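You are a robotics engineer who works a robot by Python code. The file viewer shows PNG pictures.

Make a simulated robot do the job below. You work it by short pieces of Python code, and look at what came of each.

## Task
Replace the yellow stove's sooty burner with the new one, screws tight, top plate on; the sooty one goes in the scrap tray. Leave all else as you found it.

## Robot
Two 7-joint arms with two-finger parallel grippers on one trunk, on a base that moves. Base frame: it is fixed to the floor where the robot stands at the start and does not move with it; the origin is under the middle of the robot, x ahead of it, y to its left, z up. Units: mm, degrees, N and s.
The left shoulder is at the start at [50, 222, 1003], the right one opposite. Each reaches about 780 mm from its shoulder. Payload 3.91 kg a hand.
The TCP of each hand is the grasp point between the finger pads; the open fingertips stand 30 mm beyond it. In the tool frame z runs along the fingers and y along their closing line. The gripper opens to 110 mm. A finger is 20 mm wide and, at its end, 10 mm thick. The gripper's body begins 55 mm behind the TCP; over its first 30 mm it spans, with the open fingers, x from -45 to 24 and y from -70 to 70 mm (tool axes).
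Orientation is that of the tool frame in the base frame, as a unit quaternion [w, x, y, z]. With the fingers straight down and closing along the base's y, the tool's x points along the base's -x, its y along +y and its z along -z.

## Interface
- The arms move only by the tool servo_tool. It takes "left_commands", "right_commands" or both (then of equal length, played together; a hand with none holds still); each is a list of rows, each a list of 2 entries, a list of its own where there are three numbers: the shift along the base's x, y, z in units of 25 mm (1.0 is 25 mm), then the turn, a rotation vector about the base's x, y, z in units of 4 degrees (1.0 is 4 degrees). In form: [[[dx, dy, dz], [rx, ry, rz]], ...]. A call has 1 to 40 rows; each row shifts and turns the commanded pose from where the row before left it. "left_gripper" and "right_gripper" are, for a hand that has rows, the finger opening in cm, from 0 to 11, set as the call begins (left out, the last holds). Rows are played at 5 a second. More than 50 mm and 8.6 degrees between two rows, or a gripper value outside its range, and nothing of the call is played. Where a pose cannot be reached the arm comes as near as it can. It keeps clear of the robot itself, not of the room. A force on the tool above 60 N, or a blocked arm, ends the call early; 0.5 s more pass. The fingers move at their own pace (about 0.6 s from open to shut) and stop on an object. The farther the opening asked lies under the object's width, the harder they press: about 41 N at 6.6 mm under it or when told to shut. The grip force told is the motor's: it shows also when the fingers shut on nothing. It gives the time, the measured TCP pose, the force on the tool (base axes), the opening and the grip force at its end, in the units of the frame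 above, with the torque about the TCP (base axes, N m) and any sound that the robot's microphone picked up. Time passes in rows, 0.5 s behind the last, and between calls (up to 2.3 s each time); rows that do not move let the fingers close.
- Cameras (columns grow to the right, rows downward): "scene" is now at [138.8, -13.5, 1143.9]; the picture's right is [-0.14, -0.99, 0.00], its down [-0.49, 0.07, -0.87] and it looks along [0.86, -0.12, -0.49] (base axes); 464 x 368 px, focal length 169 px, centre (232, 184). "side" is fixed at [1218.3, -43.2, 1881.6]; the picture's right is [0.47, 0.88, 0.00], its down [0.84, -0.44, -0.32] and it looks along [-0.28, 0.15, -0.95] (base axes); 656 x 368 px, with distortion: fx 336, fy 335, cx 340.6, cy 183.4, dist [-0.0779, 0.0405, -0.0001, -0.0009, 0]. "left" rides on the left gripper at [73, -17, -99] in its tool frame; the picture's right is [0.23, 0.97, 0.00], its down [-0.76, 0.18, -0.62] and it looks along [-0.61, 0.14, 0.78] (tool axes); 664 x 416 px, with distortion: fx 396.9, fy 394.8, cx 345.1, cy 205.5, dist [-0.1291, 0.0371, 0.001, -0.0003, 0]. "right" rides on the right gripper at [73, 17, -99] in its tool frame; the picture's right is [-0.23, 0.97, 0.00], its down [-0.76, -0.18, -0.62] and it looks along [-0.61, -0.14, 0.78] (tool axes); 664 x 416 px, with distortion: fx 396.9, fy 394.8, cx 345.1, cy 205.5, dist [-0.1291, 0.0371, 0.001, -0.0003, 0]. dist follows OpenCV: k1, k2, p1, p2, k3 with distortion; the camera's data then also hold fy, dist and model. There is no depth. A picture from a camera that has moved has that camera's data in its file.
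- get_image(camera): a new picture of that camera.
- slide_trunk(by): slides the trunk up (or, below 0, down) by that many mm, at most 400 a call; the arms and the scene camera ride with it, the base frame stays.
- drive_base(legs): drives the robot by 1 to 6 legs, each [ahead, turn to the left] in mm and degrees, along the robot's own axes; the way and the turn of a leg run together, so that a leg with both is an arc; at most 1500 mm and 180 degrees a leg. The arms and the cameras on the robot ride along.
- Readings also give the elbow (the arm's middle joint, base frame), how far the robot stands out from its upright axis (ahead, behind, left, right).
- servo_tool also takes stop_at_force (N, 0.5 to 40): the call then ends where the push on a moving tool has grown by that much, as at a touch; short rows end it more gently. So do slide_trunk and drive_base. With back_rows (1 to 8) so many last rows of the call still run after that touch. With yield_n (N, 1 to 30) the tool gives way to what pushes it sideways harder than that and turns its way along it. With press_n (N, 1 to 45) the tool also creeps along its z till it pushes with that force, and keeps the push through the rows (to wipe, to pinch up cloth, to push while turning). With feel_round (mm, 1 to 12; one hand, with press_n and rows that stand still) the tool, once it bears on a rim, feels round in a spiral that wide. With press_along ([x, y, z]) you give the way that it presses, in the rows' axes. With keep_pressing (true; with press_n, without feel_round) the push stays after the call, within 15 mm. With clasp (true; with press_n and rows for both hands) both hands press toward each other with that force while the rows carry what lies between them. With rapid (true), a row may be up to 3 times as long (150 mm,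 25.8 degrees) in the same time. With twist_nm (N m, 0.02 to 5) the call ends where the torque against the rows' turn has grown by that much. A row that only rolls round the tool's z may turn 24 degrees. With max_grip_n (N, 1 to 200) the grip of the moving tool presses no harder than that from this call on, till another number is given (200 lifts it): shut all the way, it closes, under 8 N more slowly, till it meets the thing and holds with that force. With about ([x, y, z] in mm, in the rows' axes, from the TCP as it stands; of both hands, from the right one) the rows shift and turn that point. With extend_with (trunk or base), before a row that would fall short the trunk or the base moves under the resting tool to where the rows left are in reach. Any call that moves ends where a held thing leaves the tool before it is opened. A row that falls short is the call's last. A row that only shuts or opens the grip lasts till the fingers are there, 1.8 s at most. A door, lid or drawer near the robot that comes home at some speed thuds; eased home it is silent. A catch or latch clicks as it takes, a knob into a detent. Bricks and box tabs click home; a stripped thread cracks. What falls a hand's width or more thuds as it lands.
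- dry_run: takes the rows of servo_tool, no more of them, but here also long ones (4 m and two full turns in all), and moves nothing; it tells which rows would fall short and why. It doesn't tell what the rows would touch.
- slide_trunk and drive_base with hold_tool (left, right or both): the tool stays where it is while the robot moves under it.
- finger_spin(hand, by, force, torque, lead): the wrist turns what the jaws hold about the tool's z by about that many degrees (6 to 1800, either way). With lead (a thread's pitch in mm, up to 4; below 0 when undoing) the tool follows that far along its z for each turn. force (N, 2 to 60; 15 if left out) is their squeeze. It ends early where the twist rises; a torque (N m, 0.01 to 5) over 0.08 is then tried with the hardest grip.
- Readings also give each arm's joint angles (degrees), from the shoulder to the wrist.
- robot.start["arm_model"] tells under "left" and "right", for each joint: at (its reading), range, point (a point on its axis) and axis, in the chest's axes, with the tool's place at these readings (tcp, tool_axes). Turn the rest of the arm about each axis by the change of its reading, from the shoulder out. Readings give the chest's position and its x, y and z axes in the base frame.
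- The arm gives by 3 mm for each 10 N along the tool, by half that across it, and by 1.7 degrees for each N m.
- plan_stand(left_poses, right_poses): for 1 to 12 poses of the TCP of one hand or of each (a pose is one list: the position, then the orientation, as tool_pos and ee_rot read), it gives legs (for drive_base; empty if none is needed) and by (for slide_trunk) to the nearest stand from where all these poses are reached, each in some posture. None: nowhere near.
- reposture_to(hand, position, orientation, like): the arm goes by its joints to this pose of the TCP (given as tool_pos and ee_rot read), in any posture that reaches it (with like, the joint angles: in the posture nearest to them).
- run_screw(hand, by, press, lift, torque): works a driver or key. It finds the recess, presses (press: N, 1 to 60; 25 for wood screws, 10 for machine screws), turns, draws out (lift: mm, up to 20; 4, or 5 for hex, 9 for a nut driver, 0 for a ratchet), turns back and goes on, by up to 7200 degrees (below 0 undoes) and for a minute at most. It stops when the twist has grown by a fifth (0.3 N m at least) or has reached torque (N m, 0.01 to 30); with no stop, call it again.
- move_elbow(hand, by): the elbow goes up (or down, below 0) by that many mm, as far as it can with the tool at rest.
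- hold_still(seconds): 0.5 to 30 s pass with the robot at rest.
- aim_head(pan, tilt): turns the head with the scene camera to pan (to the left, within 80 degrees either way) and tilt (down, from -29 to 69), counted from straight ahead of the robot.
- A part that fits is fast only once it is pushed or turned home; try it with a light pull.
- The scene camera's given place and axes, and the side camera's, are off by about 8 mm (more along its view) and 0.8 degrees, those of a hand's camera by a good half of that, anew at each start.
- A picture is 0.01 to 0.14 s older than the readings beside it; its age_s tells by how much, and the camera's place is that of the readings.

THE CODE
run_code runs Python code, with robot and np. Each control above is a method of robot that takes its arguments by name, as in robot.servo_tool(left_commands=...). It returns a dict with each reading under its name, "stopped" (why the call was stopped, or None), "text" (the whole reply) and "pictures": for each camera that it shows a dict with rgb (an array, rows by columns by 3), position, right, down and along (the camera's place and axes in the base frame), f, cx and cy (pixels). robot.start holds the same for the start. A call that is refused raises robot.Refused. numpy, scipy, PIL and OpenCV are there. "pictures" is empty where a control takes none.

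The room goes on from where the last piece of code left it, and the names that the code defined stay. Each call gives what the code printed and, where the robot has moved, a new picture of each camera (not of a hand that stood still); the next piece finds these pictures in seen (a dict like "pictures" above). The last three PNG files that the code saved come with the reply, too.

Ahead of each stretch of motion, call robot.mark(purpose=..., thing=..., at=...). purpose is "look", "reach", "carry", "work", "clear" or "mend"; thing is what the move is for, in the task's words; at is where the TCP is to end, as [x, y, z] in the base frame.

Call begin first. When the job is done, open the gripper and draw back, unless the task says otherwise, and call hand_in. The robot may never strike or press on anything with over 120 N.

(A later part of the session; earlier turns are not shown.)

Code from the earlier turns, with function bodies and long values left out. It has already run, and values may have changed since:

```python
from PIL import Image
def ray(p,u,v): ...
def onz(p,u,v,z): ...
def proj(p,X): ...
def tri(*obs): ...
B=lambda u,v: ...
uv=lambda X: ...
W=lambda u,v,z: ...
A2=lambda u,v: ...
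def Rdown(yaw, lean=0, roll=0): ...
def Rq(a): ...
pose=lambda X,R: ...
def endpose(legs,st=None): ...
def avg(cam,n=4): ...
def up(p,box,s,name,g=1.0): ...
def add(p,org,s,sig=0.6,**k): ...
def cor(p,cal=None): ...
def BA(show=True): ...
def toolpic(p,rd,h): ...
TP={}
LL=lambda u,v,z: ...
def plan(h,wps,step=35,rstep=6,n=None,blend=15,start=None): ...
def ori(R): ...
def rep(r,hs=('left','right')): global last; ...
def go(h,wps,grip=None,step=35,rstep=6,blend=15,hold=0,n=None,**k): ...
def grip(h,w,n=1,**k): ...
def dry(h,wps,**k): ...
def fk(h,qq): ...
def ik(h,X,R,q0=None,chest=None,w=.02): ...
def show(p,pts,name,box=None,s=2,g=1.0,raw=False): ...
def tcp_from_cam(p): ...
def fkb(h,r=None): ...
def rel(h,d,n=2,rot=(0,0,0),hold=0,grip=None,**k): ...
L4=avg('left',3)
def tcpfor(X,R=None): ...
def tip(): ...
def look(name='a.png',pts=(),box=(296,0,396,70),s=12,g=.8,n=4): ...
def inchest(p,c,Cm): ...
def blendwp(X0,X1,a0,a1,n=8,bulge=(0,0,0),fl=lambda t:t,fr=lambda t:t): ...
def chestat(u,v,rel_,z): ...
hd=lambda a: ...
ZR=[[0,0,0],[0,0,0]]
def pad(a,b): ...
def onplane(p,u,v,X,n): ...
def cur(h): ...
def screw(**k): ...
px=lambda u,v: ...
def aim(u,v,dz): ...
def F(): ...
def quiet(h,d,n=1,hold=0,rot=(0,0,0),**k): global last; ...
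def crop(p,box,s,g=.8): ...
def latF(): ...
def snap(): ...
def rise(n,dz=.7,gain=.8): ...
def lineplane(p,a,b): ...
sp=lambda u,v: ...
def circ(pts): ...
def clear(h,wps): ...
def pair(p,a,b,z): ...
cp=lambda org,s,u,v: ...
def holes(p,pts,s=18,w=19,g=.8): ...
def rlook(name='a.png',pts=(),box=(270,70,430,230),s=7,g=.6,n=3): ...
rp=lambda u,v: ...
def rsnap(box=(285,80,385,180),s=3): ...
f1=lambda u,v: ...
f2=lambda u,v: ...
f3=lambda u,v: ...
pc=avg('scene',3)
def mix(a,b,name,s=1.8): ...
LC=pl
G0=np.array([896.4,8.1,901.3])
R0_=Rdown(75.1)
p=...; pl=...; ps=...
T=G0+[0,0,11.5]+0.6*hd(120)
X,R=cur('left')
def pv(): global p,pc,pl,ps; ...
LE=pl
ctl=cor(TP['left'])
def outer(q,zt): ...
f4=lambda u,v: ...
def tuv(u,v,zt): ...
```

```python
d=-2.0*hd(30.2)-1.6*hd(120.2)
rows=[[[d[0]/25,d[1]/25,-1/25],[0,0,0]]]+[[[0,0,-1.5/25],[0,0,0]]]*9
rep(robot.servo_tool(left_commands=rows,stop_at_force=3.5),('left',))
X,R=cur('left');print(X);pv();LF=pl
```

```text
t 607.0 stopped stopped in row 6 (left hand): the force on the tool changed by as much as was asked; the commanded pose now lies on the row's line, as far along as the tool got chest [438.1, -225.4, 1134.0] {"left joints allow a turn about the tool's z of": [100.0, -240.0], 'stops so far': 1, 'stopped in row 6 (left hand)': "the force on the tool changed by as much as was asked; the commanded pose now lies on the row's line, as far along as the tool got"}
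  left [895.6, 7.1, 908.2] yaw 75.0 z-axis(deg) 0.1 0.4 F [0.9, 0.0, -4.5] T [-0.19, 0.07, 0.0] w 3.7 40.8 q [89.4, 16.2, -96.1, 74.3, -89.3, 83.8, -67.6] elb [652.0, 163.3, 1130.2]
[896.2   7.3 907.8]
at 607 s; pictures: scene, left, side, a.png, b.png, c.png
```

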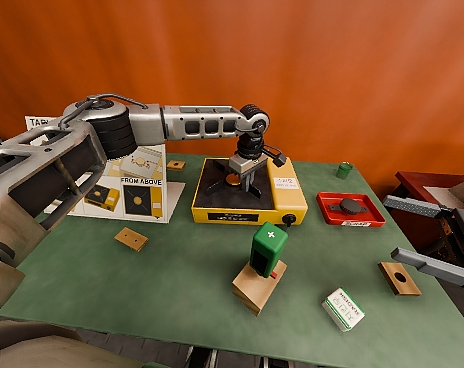

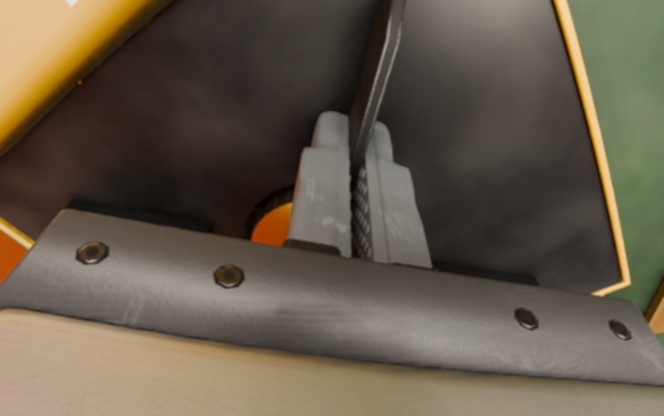

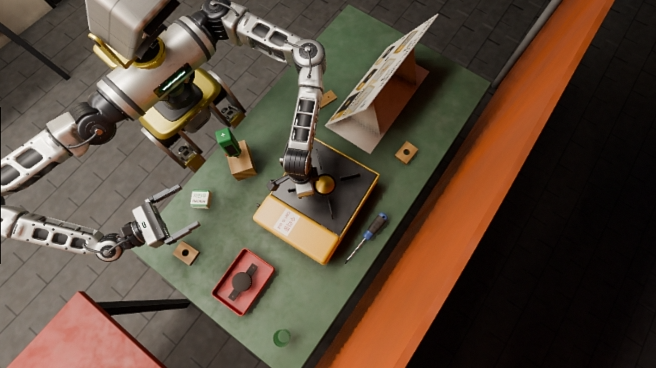

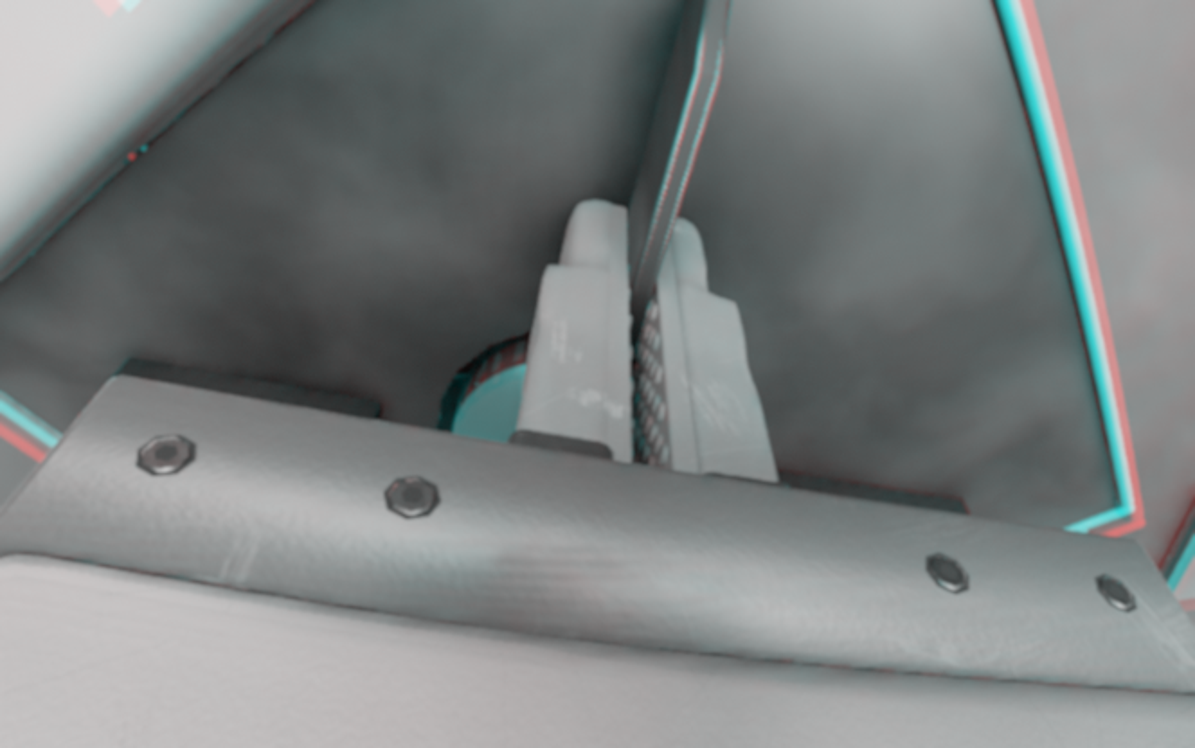

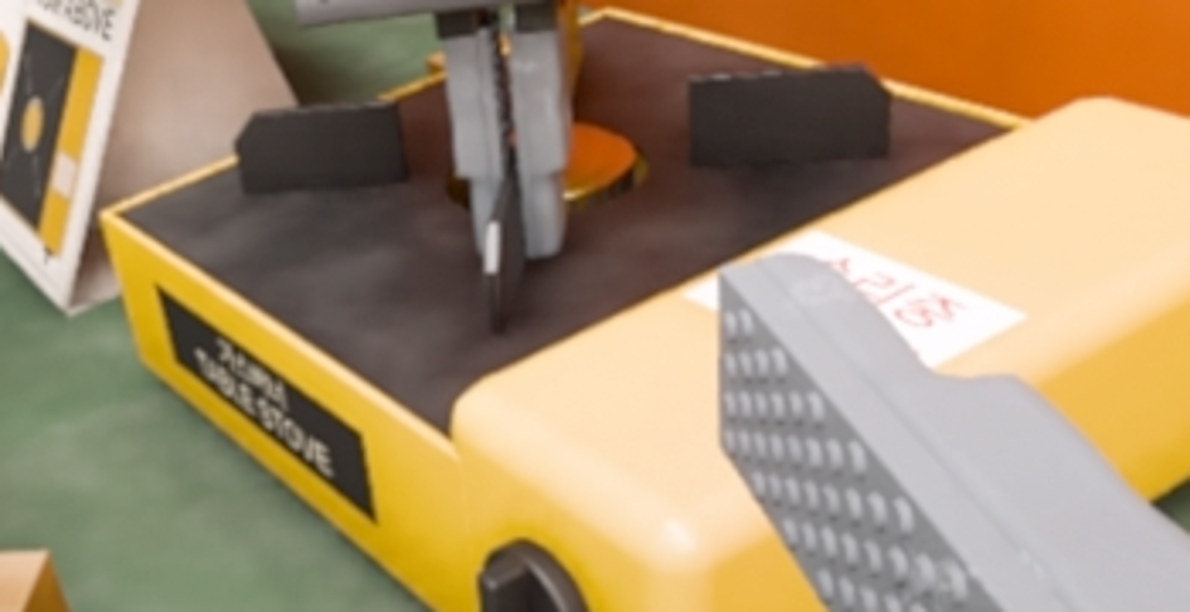

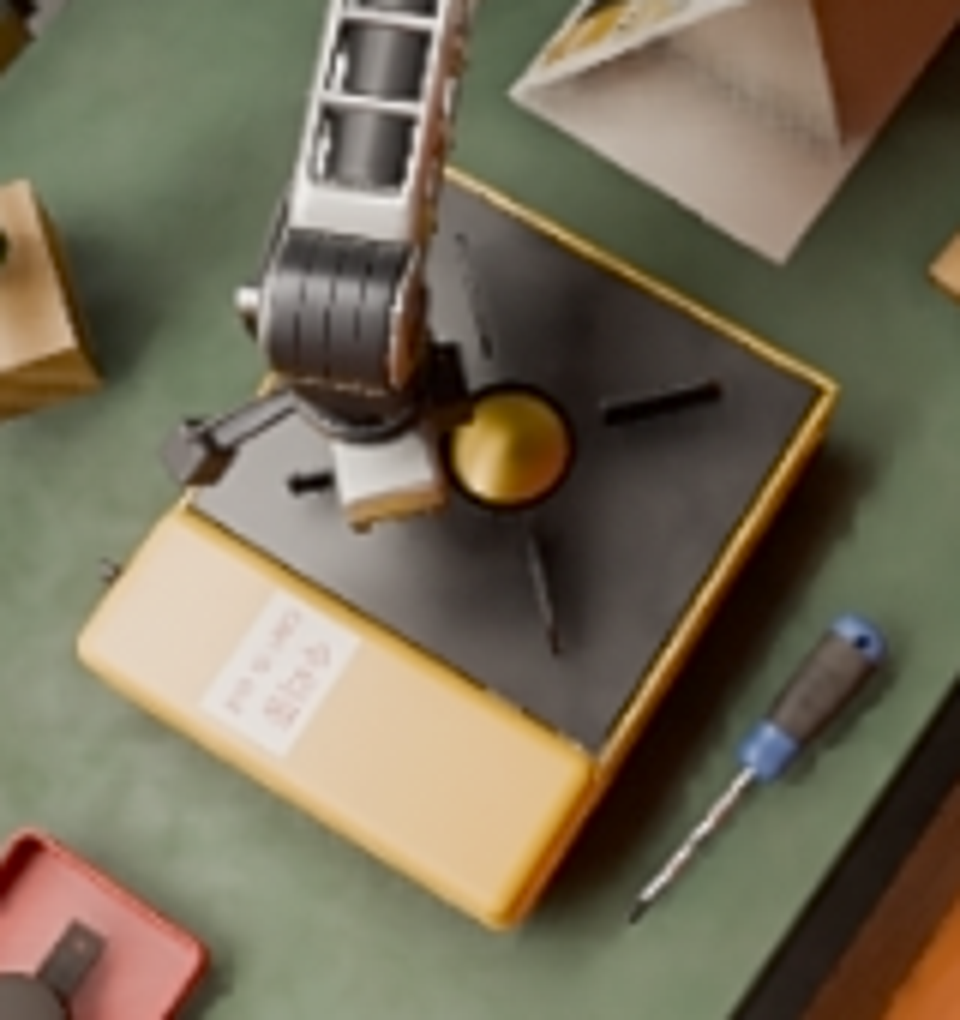

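```python
Image.fromarray(np.vstack([np.hstack([np.array(crop(q,b,7,.6)) for q in (L4,LF)]) for b in [(574,240,654,310),(530,0,610,70)]])).save('a.png')
Image.fromarray(np.hstack([np.array(crop(q,(0,0,200,260),3.4,.5)) for q in (L4,LF)])).save('b.png')
print(outer(L4,26.3),outer(LF,32.5))
```

```text
(np.float64(-0.052281849459677156), np.float64(-86.82422552942148), np.float64(-5.583848137730416), np.float64(122.57820075105718)) (np.float64(-0.06949557008582763), np.float64(-87.02727462316565), np.float64(-4.055508211270134), np.float64(129.98066399585824))
at 607 s; pictures: a.png, b.png
```

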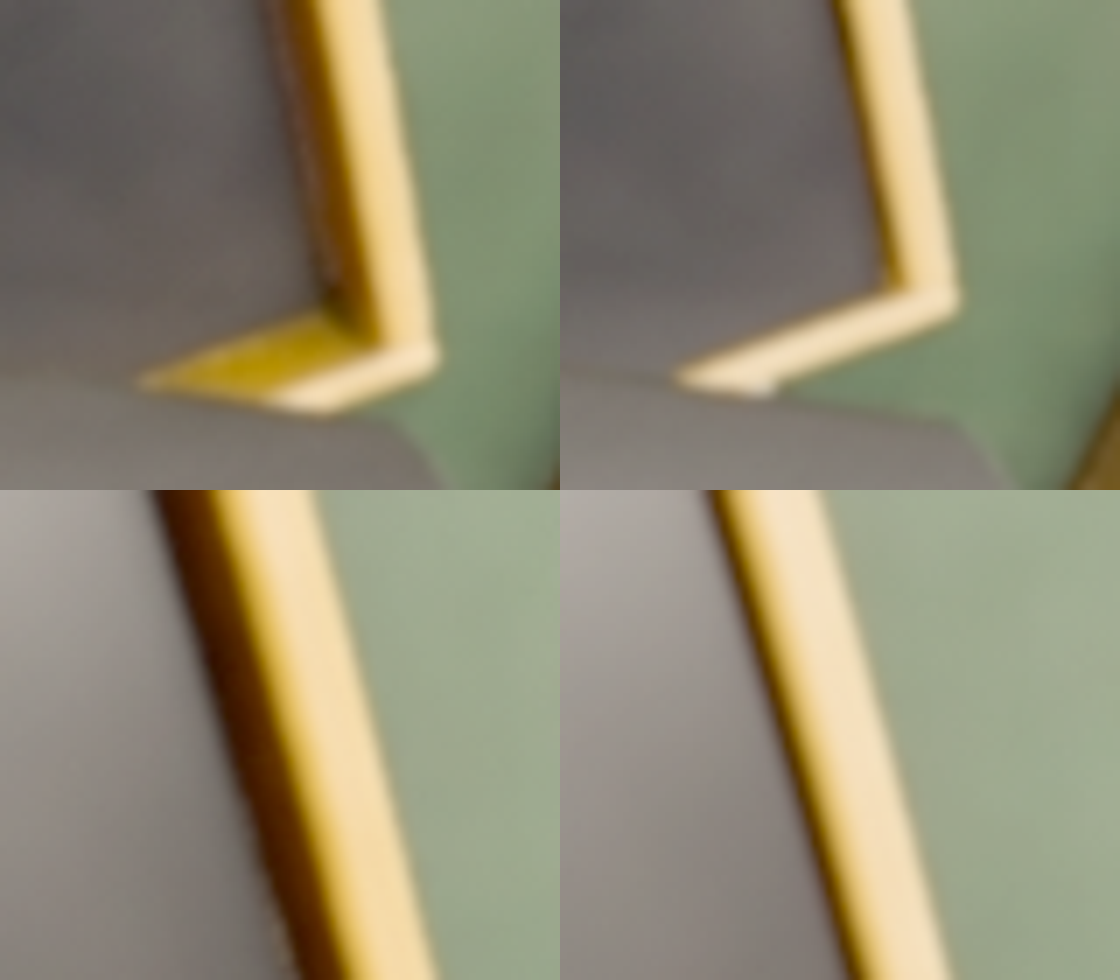

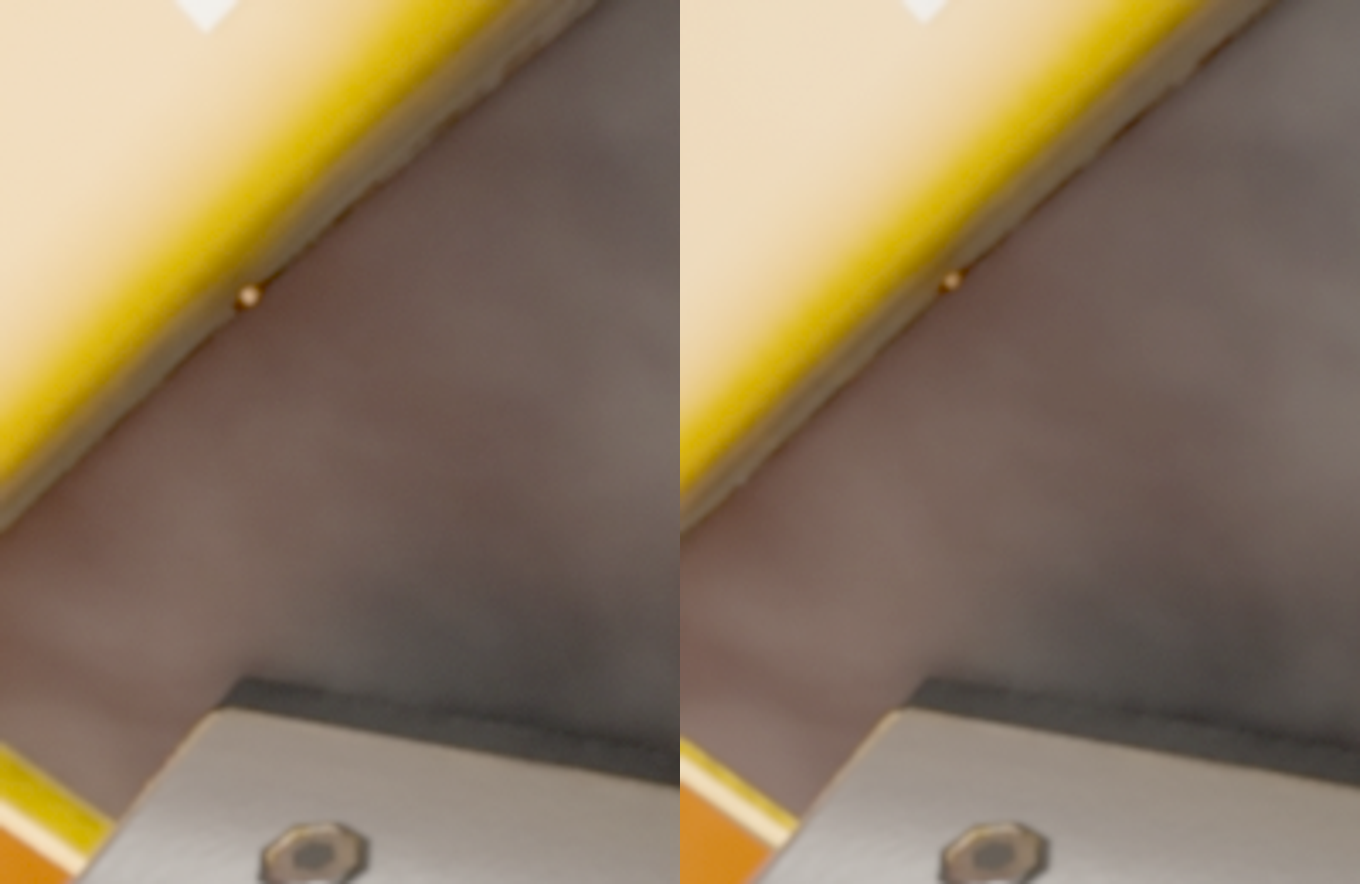

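```python
print(tuv(*f4(401,312),32.5),tuv(*f4(401,312),31.5))
rows=[[[0,0,-1.5/25],[0,0,0]]]*7
rep(robot.servo_tool(left_commands=rows,stop_at_force=5),('left',))
X,R=cur('left');print(X);pv();LG=pl
```

```text
[-86.9 162.4] [-86.5 160.7]
t 608.9 stopped stopped in row 7 (left hand): the force on the tool changed by as much as was asked; the commanded pose now lies on the row's line, as far along as the tool got chest [438.0, -225.5, 1134.0] {"left joints allow a turn about the tool's z of": [100.0, -240.0], 'stops so far': 1, 'stopped in row 7 (left hand)': "the force on the tool changed by as much as was asked; the commanded pose now lies on the row's line, as far along as the tool got"}
  left [897.5, 6.8, 904.1] yaw 75.1 z-axis(deg) 0.0 0.2 F [-0.1, -0.5, -1.8] T [-0.54, -0.07, 0.04] w 3.7 40.9 q [88.8, 16.2, -96.2, 73.9, -89.4, 83.4, -67.8] elb [657.0, 162.8, 1127.7]
[897.4   7.6 903.7]
at 609 s; pictures: scene, left, side, a.png, b.png, c.png
```

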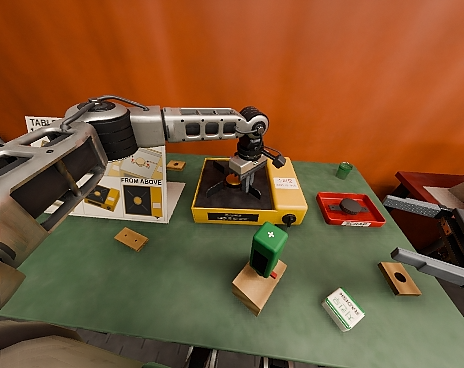

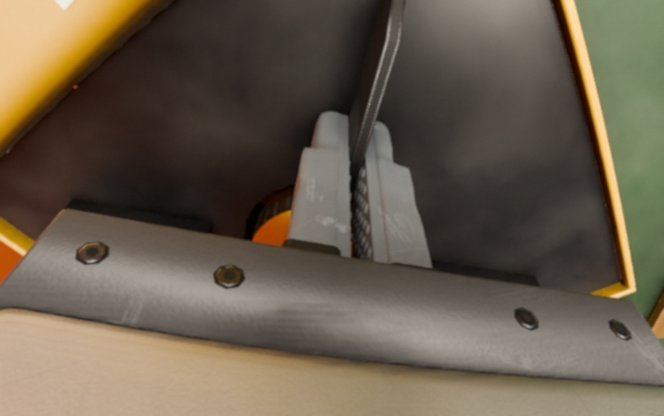

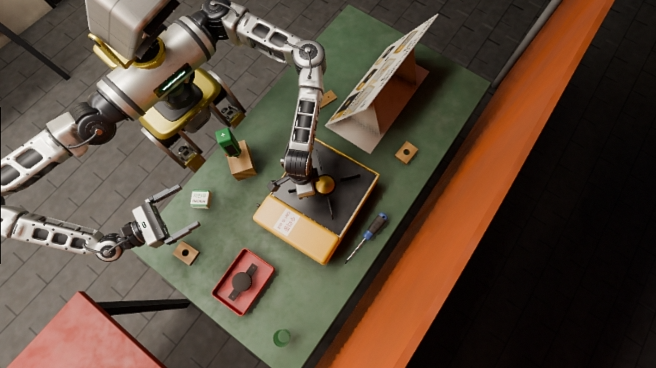

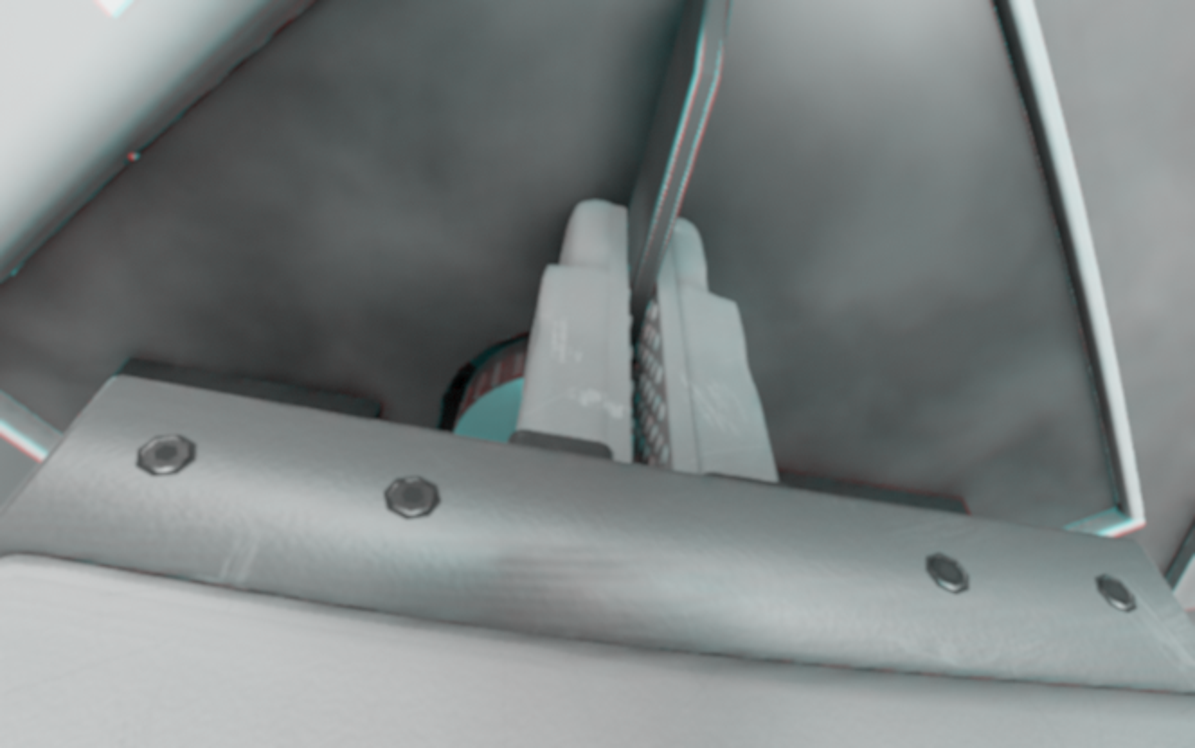

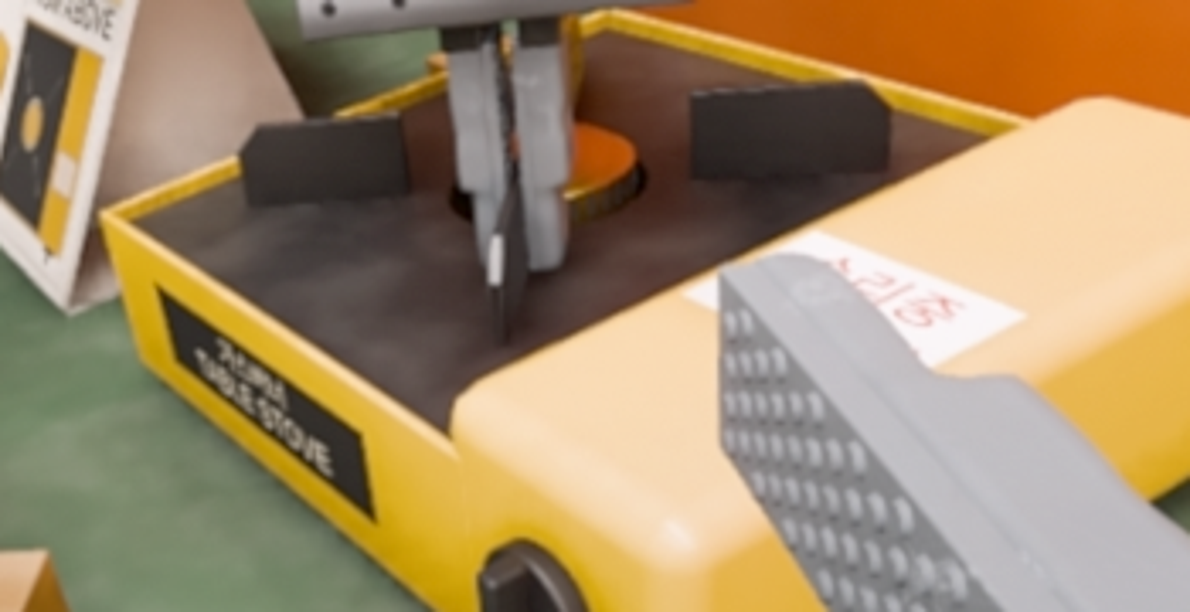

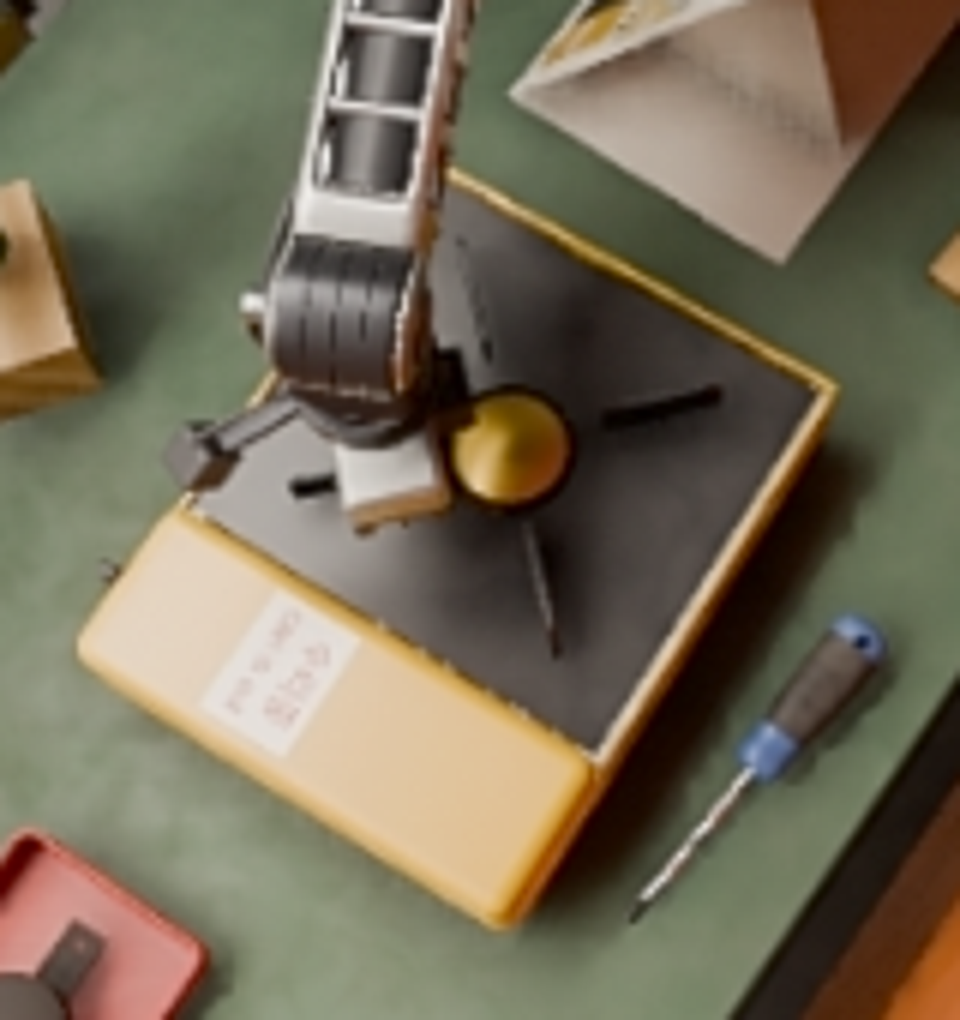

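```python
E_=W(700,-310,1060)
wl=[(X+[0,0,60],R0_),(E_,R0_)];clear('left',wl)
robot.mark(purpose='clear',thing='top plate',at=E_.tolist())
rep(robot.servo_tool(left_commands=[ZR]*2+plan('left',wl,step=26,blend=10),left_gripper=4),('left','right'))
p=avg('right',4);up(p,(290,0,640,180),3.4,'a.png',.8)
ps=avg('side',4);pc=avg('scene',4)
s0=robot.start['pictures']['side']
Image.fromarray(np.vstack([np.array(crop(q,(120,0,520,368),2.2,.8)) for q in (s0,ps)])).save('b.png')
Image.fromarray(np.hstack([np.array(crop(q,(240,120,400,280),4.5,.8)) for q in (s0,ps)])).save('c.png')
```

```text
[164.4 116.8  28.1 163.   -0. ]
t 612.5 stopped None chest [437.9, -225.6, 1134.0] {"left joints allow a turn about the tool's z of": [120.0, -250.0], 'stops so far': 1}
  left [764.6, 42.5, 1057.7] yaw 75.1 z-axis(deg) 0.0 0.2 F [-0.4, -0.4, 0.4] T [0.05, 0.03, -0.01] w 40.0 0.1 q [104.3, 39.4, -85.5, 107.9, -75.2, 99.4, -55.3] elb [564.9, 243.8, 1197.2]
  right [834.4, -329.8, 1011.9] yaw -85.2 z-axis(deg) -4.7 83.7 F [-0.7, -0.4, 0.9] T [-0.02, -0.01, -0.01] w 109.9 0.0 q [21.1, 99.0, -50.2, 121.0, 12.5, 50.4, -124.8] elb [668.8, -695.7, 1167.4]
at 613 s; pictures: scene, left, side, a.png, b.png, c.png
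```

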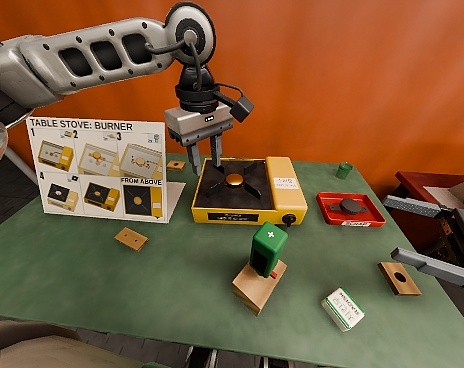

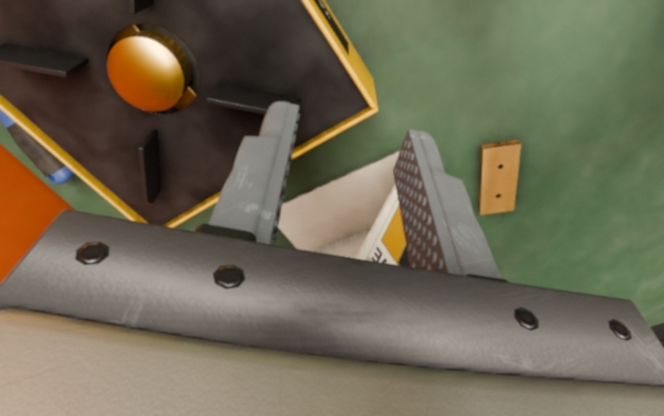

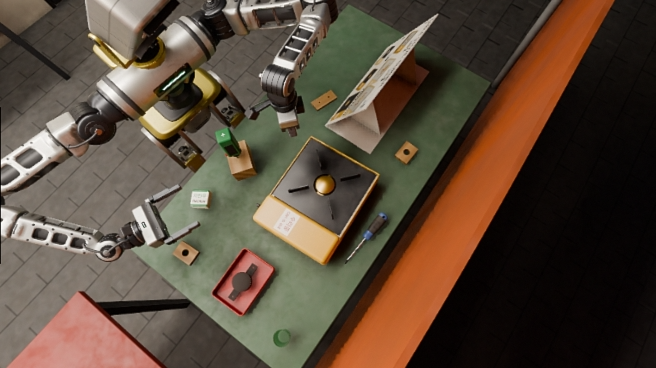

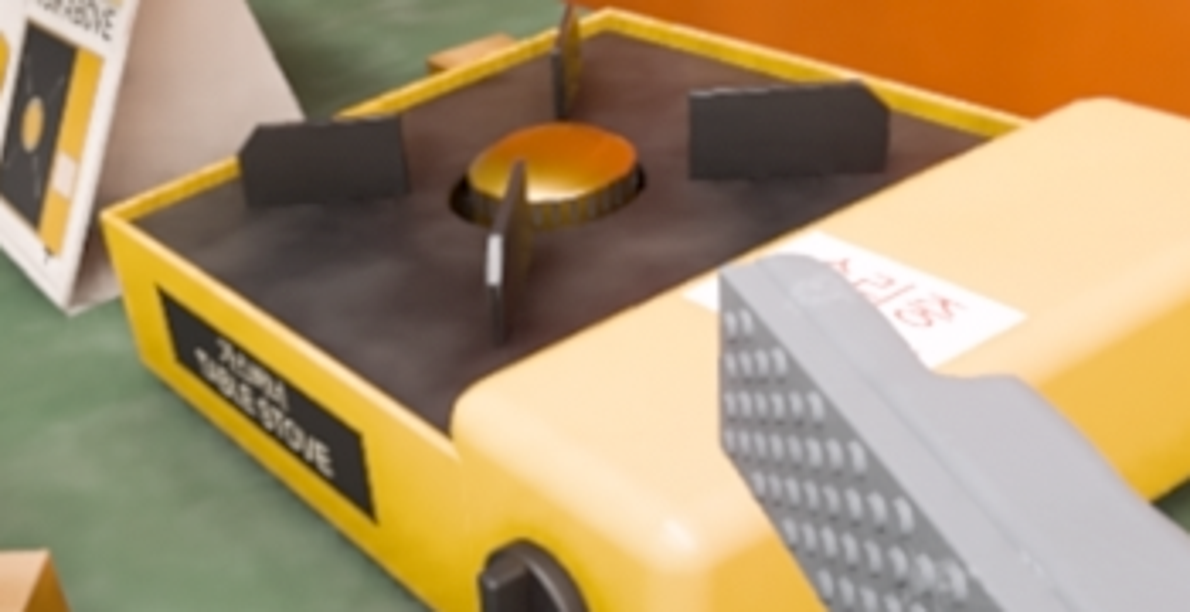

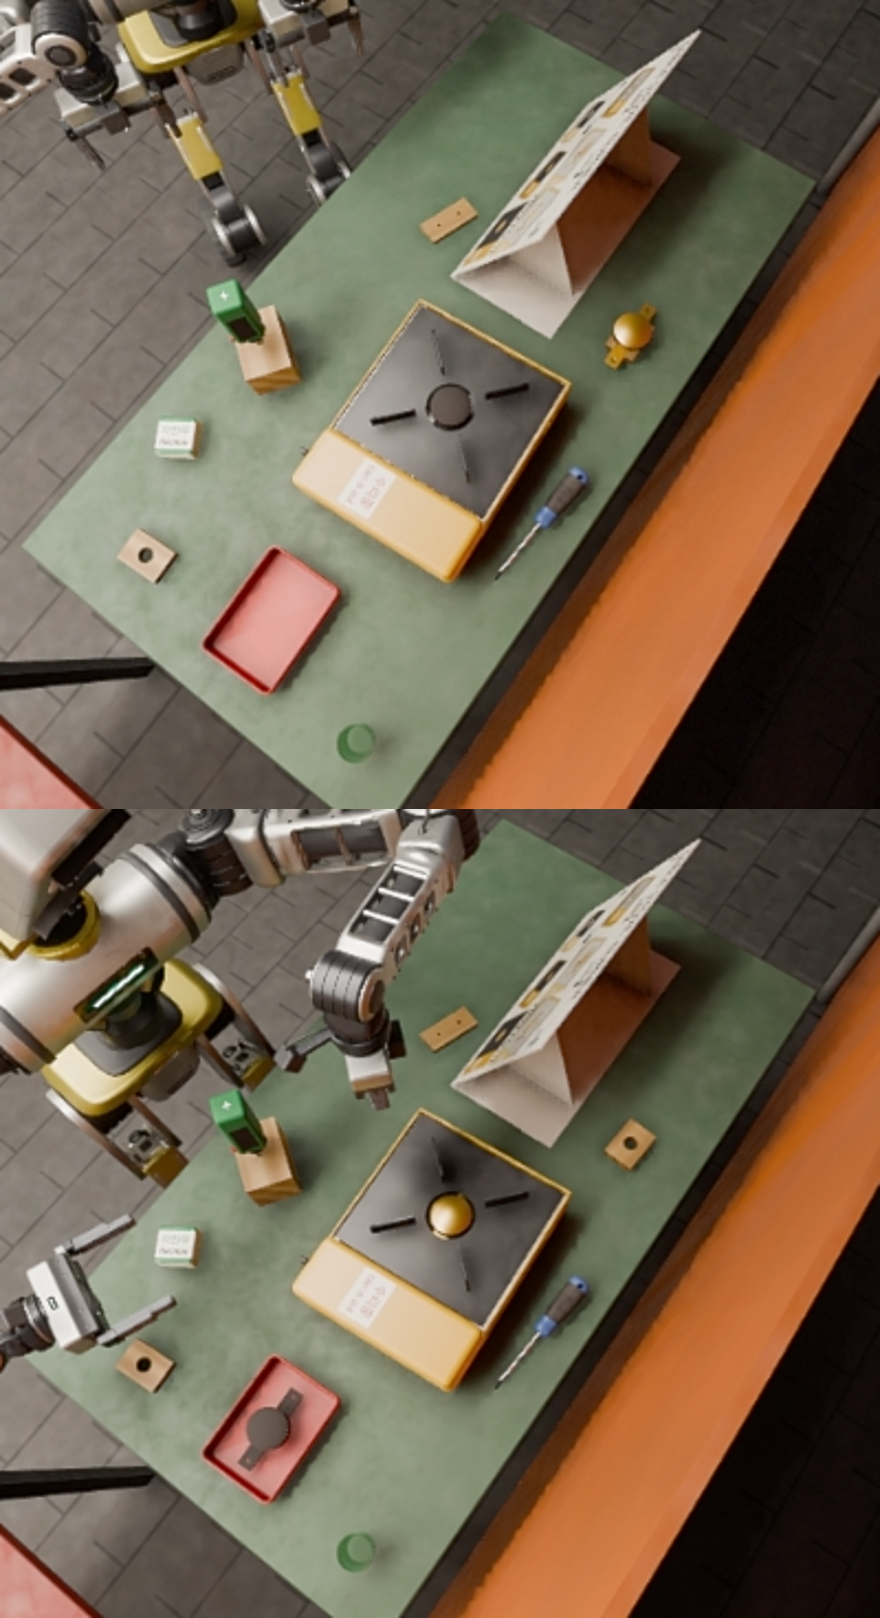

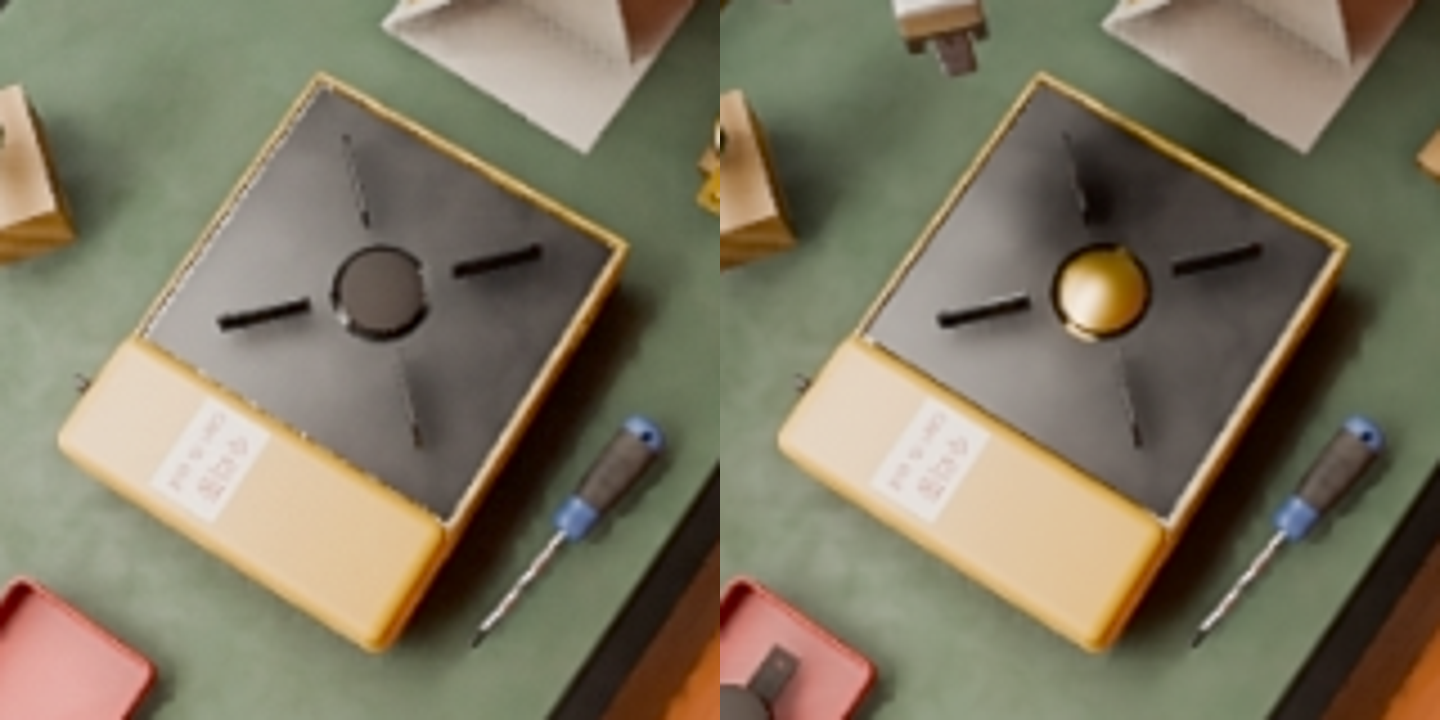

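```python
pc=avg('scene',8);up(pc,(20,110,180,230),7,'a.png');up(pc,(180,140,400,240),5,'b.png')
```

```text
at 613 s; pictures: a.png, b.png
```

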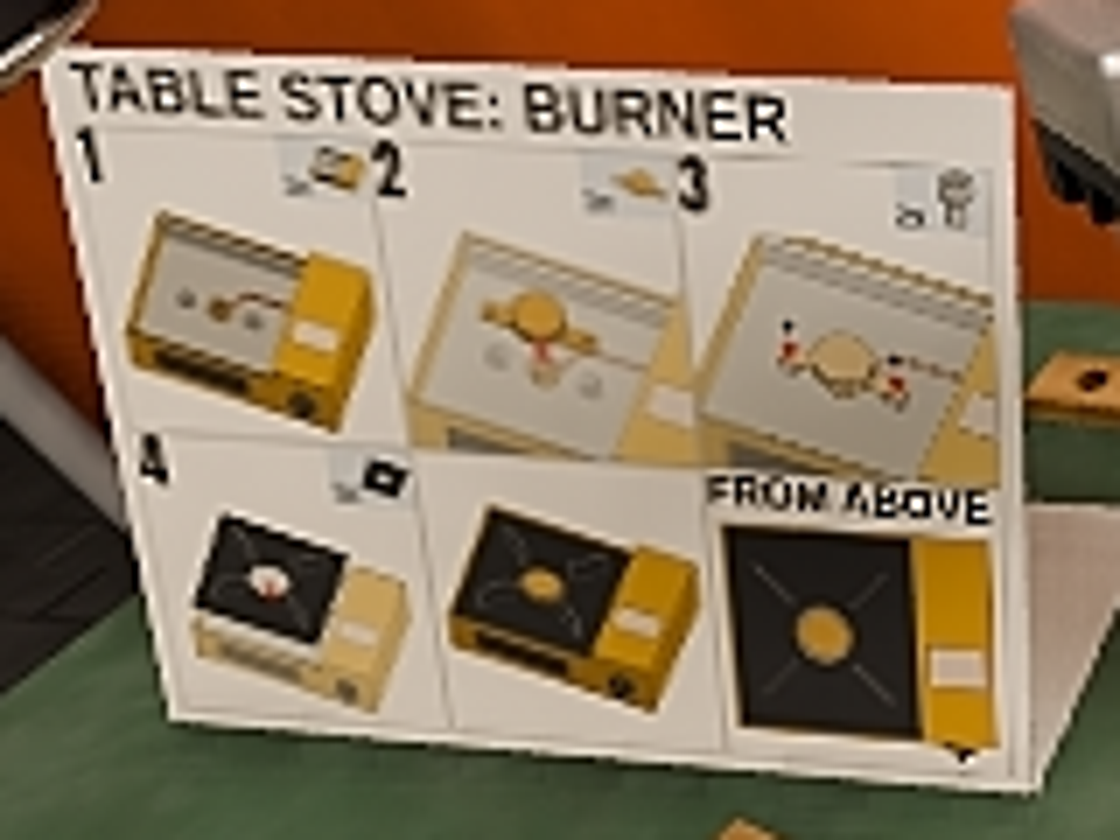

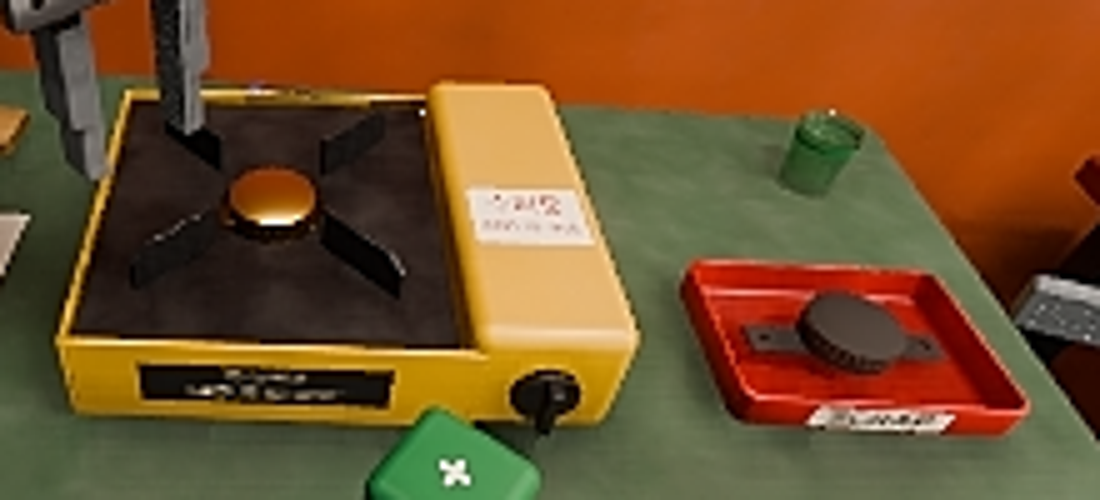

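Request:
hand_in()

```text
Handed in.
```

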